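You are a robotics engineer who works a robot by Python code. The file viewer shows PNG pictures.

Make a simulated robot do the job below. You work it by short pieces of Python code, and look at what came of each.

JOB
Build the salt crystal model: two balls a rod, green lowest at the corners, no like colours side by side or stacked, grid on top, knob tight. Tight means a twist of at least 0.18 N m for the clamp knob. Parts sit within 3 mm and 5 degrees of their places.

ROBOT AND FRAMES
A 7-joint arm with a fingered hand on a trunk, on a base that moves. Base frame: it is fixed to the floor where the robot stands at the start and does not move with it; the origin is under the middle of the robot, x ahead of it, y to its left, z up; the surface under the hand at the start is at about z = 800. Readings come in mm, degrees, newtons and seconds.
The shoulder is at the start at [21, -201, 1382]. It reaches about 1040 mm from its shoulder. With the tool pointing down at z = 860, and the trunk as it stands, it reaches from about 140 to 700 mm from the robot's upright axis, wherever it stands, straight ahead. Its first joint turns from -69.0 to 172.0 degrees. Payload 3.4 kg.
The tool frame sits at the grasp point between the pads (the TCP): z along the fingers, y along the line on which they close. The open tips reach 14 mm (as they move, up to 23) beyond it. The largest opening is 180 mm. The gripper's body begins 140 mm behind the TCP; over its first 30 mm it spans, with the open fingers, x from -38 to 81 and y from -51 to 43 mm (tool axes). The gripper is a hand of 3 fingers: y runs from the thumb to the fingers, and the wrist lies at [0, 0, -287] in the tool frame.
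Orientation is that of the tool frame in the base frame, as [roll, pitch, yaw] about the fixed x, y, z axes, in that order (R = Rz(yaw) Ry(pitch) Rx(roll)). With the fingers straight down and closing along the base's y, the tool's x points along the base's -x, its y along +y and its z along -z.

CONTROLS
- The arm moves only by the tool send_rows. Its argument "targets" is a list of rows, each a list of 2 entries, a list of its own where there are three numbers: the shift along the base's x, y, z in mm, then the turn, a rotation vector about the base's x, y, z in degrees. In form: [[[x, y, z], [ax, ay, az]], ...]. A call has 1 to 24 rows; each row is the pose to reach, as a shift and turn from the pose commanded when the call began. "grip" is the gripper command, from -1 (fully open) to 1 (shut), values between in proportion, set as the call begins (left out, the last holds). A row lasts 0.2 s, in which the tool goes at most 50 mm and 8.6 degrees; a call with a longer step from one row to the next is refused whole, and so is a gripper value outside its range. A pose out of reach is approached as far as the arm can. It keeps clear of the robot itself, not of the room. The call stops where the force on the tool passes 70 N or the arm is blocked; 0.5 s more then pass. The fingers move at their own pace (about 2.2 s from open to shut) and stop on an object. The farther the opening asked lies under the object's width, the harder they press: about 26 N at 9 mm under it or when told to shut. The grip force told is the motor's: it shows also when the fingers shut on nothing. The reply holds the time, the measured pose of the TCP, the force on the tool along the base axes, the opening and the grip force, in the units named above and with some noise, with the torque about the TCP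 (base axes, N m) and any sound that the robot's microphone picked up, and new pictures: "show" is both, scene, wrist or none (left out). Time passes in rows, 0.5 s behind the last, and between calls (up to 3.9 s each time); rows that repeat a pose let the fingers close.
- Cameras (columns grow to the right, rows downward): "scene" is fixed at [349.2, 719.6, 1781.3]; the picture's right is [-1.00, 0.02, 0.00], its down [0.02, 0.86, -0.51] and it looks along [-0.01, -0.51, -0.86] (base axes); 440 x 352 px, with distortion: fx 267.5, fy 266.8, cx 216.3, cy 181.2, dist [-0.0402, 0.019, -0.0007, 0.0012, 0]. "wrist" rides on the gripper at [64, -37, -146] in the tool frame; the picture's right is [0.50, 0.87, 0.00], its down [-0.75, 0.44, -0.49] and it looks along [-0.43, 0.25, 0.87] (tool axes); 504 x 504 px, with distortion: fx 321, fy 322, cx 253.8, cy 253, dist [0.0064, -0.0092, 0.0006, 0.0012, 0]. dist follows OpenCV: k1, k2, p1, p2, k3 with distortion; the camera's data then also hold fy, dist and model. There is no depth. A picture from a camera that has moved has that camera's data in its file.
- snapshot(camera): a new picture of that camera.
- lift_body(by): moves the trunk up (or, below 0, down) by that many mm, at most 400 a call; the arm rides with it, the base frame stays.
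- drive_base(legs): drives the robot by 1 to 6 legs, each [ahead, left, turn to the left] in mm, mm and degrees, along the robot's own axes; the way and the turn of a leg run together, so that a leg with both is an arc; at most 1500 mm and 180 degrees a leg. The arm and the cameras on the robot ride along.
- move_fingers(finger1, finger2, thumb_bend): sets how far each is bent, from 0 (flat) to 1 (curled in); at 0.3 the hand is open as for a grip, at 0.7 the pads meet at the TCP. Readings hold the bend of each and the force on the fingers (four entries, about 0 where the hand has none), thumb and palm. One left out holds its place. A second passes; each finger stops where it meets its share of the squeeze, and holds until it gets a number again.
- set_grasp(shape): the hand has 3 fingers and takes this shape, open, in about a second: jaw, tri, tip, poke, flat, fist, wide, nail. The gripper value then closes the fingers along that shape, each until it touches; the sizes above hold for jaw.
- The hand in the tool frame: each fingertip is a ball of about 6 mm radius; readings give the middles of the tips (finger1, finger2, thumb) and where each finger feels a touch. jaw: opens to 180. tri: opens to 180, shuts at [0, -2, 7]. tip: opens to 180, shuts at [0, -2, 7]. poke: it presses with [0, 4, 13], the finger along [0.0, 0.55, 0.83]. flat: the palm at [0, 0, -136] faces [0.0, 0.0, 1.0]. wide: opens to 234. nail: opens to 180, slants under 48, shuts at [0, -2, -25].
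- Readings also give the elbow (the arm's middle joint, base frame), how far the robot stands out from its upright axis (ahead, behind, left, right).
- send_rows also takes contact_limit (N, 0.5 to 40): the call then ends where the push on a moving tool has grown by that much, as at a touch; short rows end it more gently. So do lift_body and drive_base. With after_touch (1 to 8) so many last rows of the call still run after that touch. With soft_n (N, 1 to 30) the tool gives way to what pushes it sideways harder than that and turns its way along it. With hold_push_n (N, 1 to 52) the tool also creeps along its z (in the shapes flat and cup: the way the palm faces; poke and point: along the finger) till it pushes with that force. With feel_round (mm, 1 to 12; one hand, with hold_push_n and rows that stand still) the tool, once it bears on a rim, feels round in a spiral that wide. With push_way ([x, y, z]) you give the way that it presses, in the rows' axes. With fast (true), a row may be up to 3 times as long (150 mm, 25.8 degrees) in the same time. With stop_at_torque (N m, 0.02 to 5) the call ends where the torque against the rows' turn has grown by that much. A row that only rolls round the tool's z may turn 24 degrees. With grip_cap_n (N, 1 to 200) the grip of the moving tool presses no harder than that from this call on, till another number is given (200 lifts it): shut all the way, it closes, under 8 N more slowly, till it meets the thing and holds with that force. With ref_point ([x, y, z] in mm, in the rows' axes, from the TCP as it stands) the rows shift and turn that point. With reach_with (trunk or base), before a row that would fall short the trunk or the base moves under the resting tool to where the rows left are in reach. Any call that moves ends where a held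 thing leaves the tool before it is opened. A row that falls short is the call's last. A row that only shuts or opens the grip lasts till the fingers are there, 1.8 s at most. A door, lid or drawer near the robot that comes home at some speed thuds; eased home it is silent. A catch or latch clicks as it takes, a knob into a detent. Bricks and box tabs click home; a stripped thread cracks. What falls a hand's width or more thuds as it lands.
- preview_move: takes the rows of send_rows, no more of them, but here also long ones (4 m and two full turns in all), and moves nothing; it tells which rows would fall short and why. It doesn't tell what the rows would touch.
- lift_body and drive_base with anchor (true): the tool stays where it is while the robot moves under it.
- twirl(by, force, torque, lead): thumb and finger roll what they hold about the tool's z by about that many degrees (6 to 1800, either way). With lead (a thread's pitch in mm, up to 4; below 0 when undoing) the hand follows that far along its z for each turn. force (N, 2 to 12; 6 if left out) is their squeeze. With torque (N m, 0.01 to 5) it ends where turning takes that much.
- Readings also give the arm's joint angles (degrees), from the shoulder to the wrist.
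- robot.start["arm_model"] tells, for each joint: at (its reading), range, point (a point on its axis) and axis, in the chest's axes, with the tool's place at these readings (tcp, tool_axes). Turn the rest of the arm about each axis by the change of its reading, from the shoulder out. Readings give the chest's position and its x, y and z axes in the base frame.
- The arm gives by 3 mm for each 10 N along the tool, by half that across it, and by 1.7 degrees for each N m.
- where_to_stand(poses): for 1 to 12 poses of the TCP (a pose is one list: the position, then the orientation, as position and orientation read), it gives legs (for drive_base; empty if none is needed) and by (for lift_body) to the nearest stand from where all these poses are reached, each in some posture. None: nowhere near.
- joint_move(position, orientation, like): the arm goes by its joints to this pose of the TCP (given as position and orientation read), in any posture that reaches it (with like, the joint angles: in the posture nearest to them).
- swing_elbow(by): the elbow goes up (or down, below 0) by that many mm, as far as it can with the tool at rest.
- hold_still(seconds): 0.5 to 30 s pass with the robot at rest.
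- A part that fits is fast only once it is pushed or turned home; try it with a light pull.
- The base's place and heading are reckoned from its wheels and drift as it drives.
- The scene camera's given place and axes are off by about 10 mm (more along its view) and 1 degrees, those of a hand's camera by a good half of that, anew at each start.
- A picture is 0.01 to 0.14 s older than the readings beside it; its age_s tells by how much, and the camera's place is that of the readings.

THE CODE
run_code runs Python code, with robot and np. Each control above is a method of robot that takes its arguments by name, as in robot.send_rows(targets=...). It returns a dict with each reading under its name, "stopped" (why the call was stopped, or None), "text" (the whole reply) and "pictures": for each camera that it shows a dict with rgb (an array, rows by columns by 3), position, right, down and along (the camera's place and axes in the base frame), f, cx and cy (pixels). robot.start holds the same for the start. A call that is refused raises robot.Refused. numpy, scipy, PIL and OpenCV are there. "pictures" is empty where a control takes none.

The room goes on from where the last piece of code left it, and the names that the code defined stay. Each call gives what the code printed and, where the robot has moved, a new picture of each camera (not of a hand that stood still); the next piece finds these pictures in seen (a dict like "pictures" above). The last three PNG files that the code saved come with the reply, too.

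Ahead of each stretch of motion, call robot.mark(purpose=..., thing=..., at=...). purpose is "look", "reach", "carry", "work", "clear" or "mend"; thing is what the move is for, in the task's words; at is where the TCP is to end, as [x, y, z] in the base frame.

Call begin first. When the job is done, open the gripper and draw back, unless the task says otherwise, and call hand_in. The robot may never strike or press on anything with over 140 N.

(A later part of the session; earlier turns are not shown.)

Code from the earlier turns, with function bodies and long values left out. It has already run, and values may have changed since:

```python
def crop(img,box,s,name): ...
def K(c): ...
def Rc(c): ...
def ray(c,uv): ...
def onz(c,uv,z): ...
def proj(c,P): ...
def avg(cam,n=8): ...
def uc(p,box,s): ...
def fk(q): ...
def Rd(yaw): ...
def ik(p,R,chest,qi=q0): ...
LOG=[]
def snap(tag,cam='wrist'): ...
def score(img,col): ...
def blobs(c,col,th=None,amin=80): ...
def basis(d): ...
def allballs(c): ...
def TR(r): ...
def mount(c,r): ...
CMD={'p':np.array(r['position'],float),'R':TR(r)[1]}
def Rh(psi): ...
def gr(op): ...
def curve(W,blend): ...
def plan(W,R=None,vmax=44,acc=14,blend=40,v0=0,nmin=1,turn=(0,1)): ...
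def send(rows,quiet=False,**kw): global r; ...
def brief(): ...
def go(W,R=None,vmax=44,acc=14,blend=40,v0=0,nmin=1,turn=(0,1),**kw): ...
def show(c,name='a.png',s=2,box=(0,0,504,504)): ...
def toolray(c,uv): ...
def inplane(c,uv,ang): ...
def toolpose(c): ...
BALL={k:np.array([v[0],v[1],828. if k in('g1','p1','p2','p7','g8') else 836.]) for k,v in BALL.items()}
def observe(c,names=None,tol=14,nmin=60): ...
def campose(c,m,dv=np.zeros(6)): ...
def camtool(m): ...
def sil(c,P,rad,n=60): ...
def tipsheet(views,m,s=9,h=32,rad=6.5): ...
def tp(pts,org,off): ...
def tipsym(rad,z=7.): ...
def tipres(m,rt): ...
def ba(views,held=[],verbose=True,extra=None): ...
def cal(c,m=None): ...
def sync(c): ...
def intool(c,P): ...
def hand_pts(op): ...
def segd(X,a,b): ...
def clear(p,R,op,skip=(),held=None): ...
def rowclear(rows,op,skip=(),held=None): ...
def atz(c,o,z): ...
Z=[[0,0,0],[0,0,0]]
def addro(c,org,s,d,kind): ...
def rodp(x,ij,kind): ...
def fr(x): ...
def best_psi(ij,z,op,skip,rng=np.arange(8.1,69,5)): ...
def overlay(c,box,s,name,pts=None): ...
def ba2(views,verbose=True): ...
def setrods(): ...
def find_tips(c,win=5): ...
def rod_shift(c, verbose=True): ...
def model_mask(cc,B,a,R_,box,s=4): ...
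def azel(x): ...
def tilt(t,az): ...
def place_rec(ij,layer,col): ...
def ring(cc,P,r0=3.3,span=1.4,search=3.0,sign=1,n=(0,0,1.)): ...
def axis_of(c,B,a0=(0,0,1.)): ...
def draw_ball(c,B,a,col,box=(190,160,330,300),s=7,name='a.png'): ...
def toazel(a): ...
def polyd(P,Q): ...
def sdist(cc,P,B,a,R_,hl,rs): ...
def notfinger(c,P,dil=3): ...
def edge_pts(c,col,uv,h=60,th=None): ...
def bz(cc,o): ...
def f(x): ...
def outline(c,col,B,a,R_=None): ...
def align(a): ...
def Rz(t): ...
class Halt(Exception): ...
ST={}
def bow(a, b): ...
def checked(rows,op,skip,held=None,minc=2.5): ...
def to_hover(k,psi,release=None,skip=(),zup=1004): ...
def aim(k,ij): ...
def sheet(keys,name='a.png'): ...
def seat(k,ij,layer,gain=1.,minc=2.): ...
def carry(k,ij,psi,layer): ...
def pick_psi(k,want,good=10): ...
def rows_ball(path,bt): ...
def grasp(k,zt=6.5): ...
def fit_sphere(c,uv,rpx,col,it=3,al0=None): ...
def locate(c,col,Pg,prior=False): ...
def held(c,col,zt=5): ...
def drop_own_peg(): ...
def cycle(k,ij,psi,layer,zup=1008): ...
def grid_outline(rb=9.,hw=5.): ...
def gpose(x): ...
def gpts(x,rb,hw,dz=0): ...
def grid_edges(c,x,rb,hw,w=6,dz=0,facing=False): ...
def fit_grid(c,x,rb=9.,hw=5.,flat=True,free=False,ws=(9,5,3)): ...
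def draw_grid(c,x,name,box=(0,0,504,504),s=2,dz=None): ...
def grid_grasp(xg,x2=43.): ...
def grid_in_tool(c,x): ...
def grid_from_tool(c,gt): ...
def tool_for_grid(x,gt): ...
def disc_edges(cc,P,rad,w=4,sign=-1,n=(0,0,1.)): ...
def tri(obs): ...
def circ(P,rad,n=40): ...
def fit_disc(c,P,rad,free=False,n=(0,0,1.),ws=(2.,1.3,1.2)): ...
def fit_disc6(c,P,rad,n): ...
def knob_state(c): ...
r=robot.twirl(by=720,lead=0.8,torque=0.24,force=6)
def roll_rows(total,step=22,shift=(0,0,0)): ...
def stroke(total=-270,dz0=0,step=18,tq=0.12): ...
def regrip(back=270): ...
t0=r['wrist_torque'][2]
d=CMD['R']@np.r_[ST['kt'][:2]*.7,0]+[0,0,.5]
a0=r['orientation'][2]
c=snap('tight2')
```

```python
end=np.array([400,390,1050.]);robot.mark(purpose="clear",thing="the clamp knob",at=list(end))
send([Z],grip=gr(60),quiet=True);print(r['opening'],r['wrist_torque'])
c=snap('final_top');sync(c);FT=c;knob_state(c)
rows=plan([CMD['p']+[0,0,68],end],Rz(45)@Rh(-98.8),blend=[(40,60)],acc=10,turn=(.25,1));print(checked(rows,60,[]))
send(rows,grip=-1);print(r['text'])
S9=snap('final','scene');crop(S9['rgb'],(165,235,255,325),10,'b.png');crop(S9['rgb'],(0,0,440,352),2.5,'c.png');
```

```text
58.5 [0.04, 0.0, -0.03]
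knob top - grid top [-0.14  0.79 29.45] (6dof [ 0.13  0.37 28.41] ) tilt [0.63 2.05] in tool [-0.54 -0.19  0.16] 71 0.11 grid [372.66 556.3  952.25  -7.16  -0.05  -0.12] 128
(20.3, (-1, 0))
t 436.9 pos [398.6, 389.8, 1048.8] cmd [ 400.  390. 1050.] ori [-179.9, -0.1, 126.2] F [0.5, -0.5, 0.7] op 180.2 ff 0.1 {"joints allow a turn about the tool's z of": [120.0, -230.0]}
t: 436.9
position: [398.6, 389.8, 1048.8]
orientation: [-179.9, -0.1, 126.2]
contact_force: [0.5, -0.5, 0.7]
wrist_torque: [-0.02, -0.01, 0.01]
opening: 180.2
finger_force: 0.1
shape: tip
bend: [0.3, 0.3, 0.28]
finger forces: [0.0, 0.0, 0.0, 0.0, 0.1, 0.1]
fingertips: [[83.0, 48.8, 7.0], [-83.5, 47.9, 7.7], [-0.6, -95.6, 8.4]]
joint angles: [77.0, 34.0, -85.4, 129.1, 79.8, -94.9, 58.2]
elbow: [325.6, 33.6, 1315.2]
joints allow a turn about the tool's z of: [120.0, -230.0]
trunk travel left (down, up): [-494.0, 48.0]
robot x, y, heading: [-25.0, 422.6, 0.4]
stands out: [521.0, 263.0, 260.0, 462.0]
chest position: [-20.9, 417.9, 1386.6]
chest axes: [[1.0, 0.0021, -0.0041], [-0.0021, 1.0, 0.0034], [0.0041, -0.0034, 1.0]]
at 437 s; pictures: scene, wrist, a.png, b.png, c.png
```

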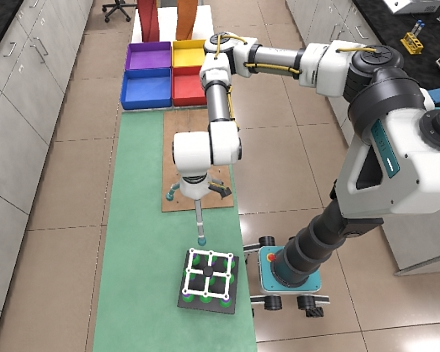

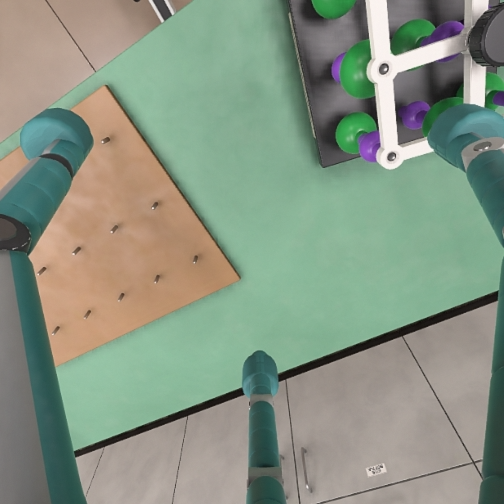

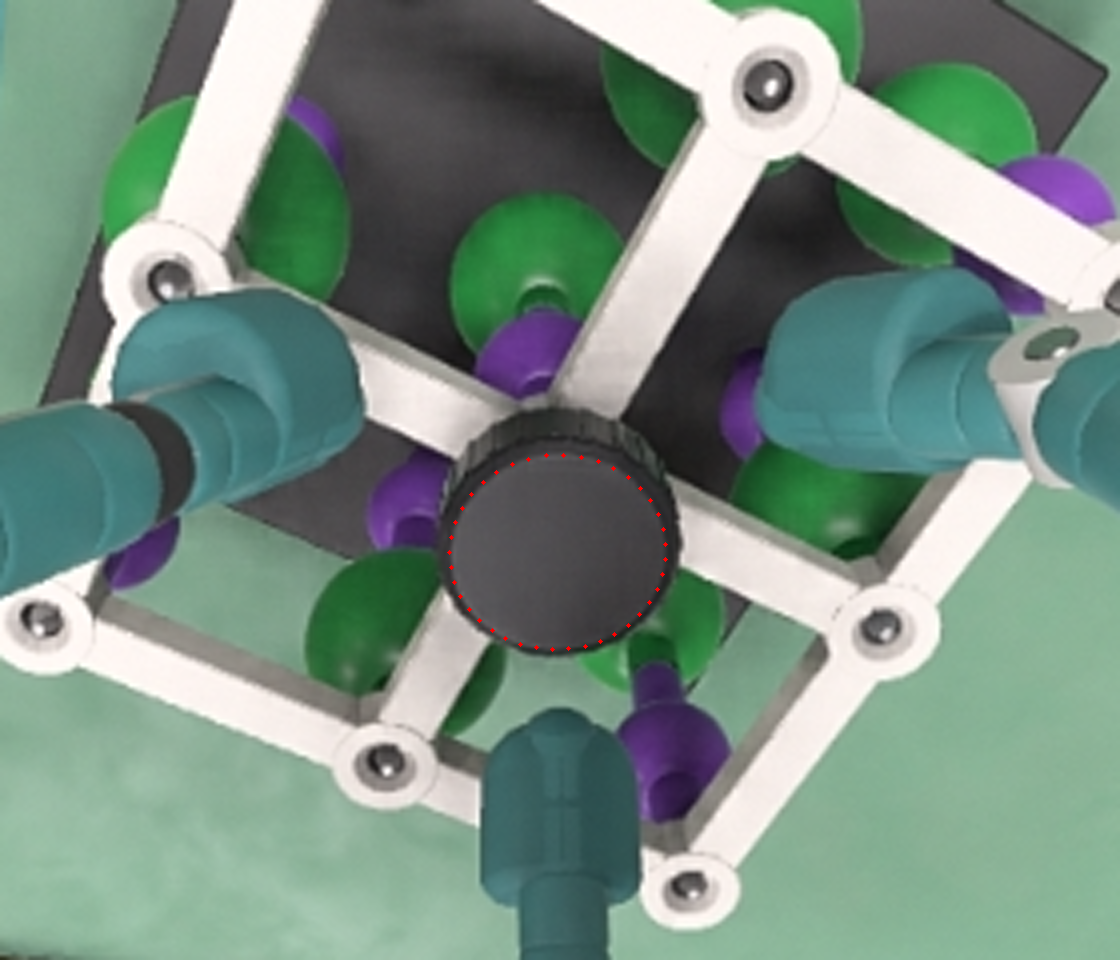

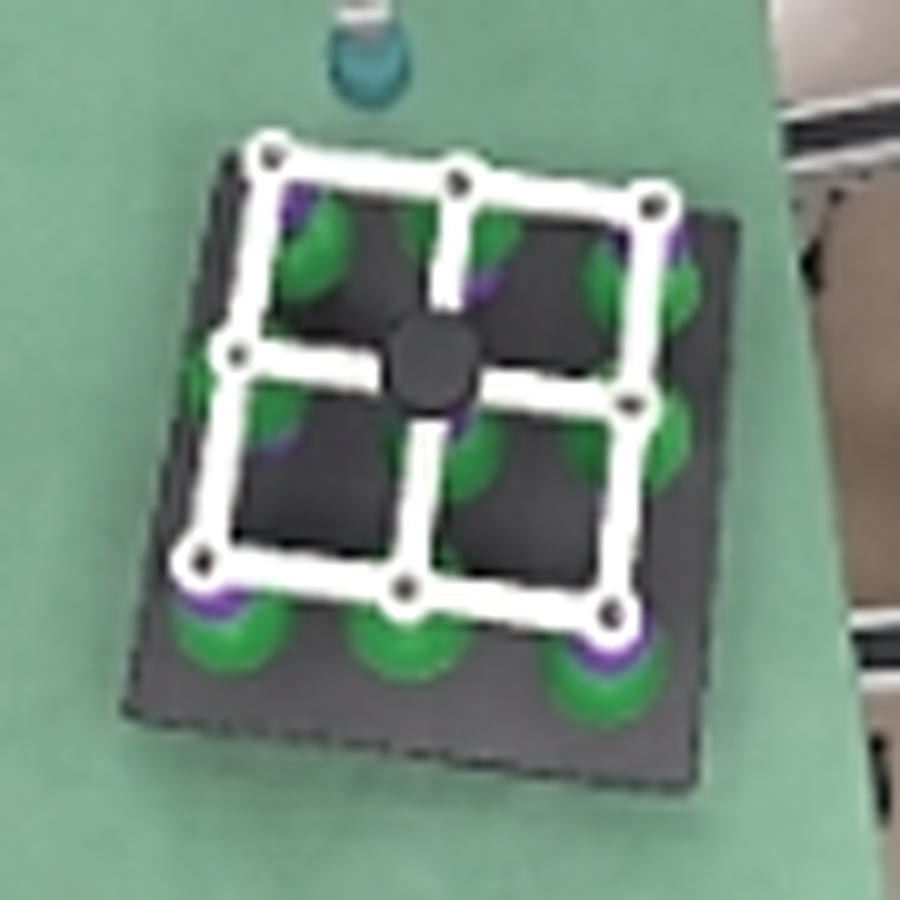

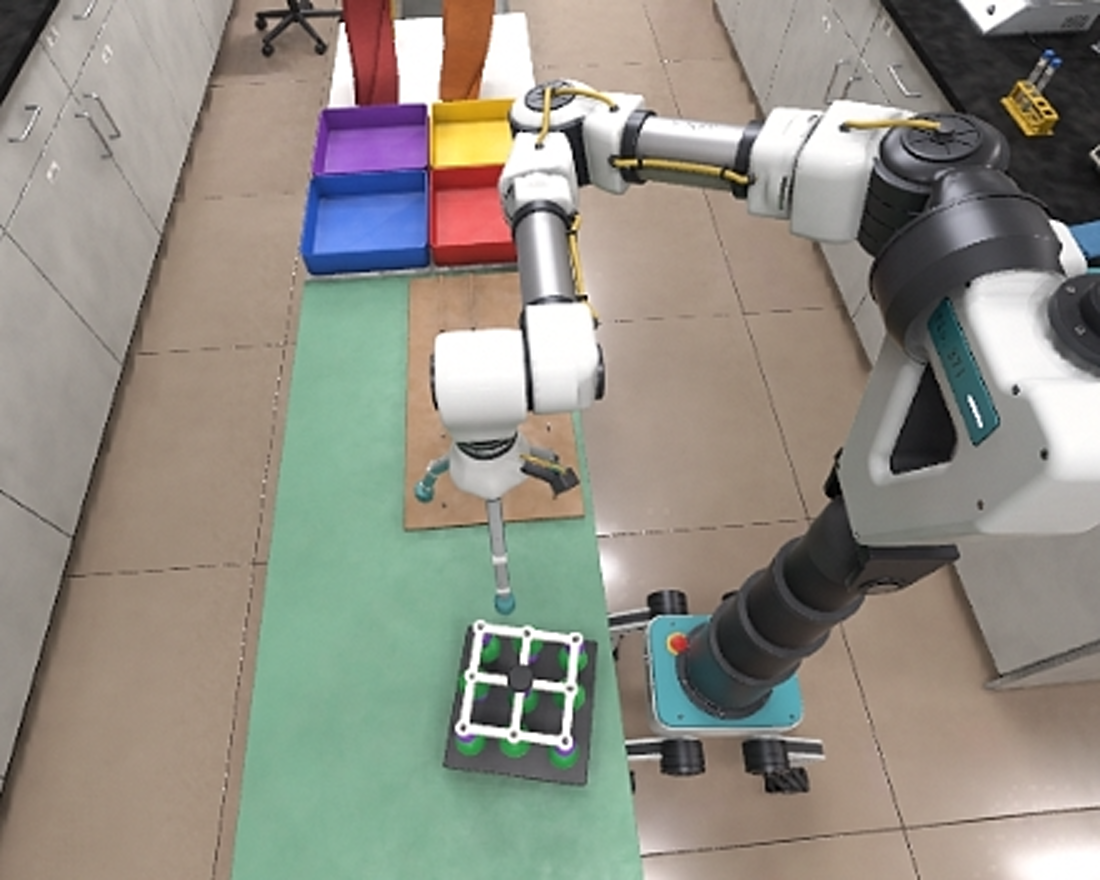

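```python
res={}
for c in [c for c in LOG if c['cam']=='wrist' and c['tag'] in('over_g8','over_g7','over_g6','over_g9','down_g9','allballs','over_p4','over_p5','over_p6','over_p7','over_p8')]:
    cc=cal(c)
    for k,B0 in BALL.items():
        u=proj(cc,B0)[0]
        if (B0-cc['position'])@cc['along']<50 or u.min()<10 or u.max()>494: continue
        try: B,o=locate(c,k[0],B0,True)
        except Exception: continue
        if o and o['n']>=55 and o['rms']<.25 and np.linalg.norm(B-B0)<12: res.setdefault(k,[]).append(B-B0)
for k in sorted(BALL): print(k,len(res.get(k,[])),np.median(res[k],0) if k in res else None)
```

```text
gL0_00 8 [ 0.59 -0.43  2.37]
gL0_02 7 [0.47 0.52 0.73]
gL0_11 8 [0.6  0.24 1.74]
gL0_20 6 [-0.1  -0.15  2.57]
gL0_22 9 [ 0.65 -0.64  0.48]
gL1_01 3 [ 0.41 -0.44  1.92]
gL1_10 2 [ 0.04 -0.81  3.87]
gL1_12 3 [-0.22 -0.52  1.52]
gL1_21 2 [-0.14  0.28  1.01]
pL0_01 11 [-0.21 -0.12 -1.48]
pL0_10 8 [ 0.3 -0.4 -0.1]
pL0_12 4 [ 0.57  0.58 -2.52]
pL0_21 8 [ 1.14  0.33 -0.94]
pL1_00 5 [ 0.81 -0.74 -0.05]
pL1_02 4 [-0.16 -0.28  0.61]
pL1_11 5 [ 0.58 -0.11 -0.4 ]
pL1_20 5 [ 1.64 -0.57 -0.14]
pL1_22 7 [ 1.08 -0.28 -1.32]
at 437 s; pictures: none, as the robot has not moved
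```

Request:
hand_in()

```text
Handed in.
```

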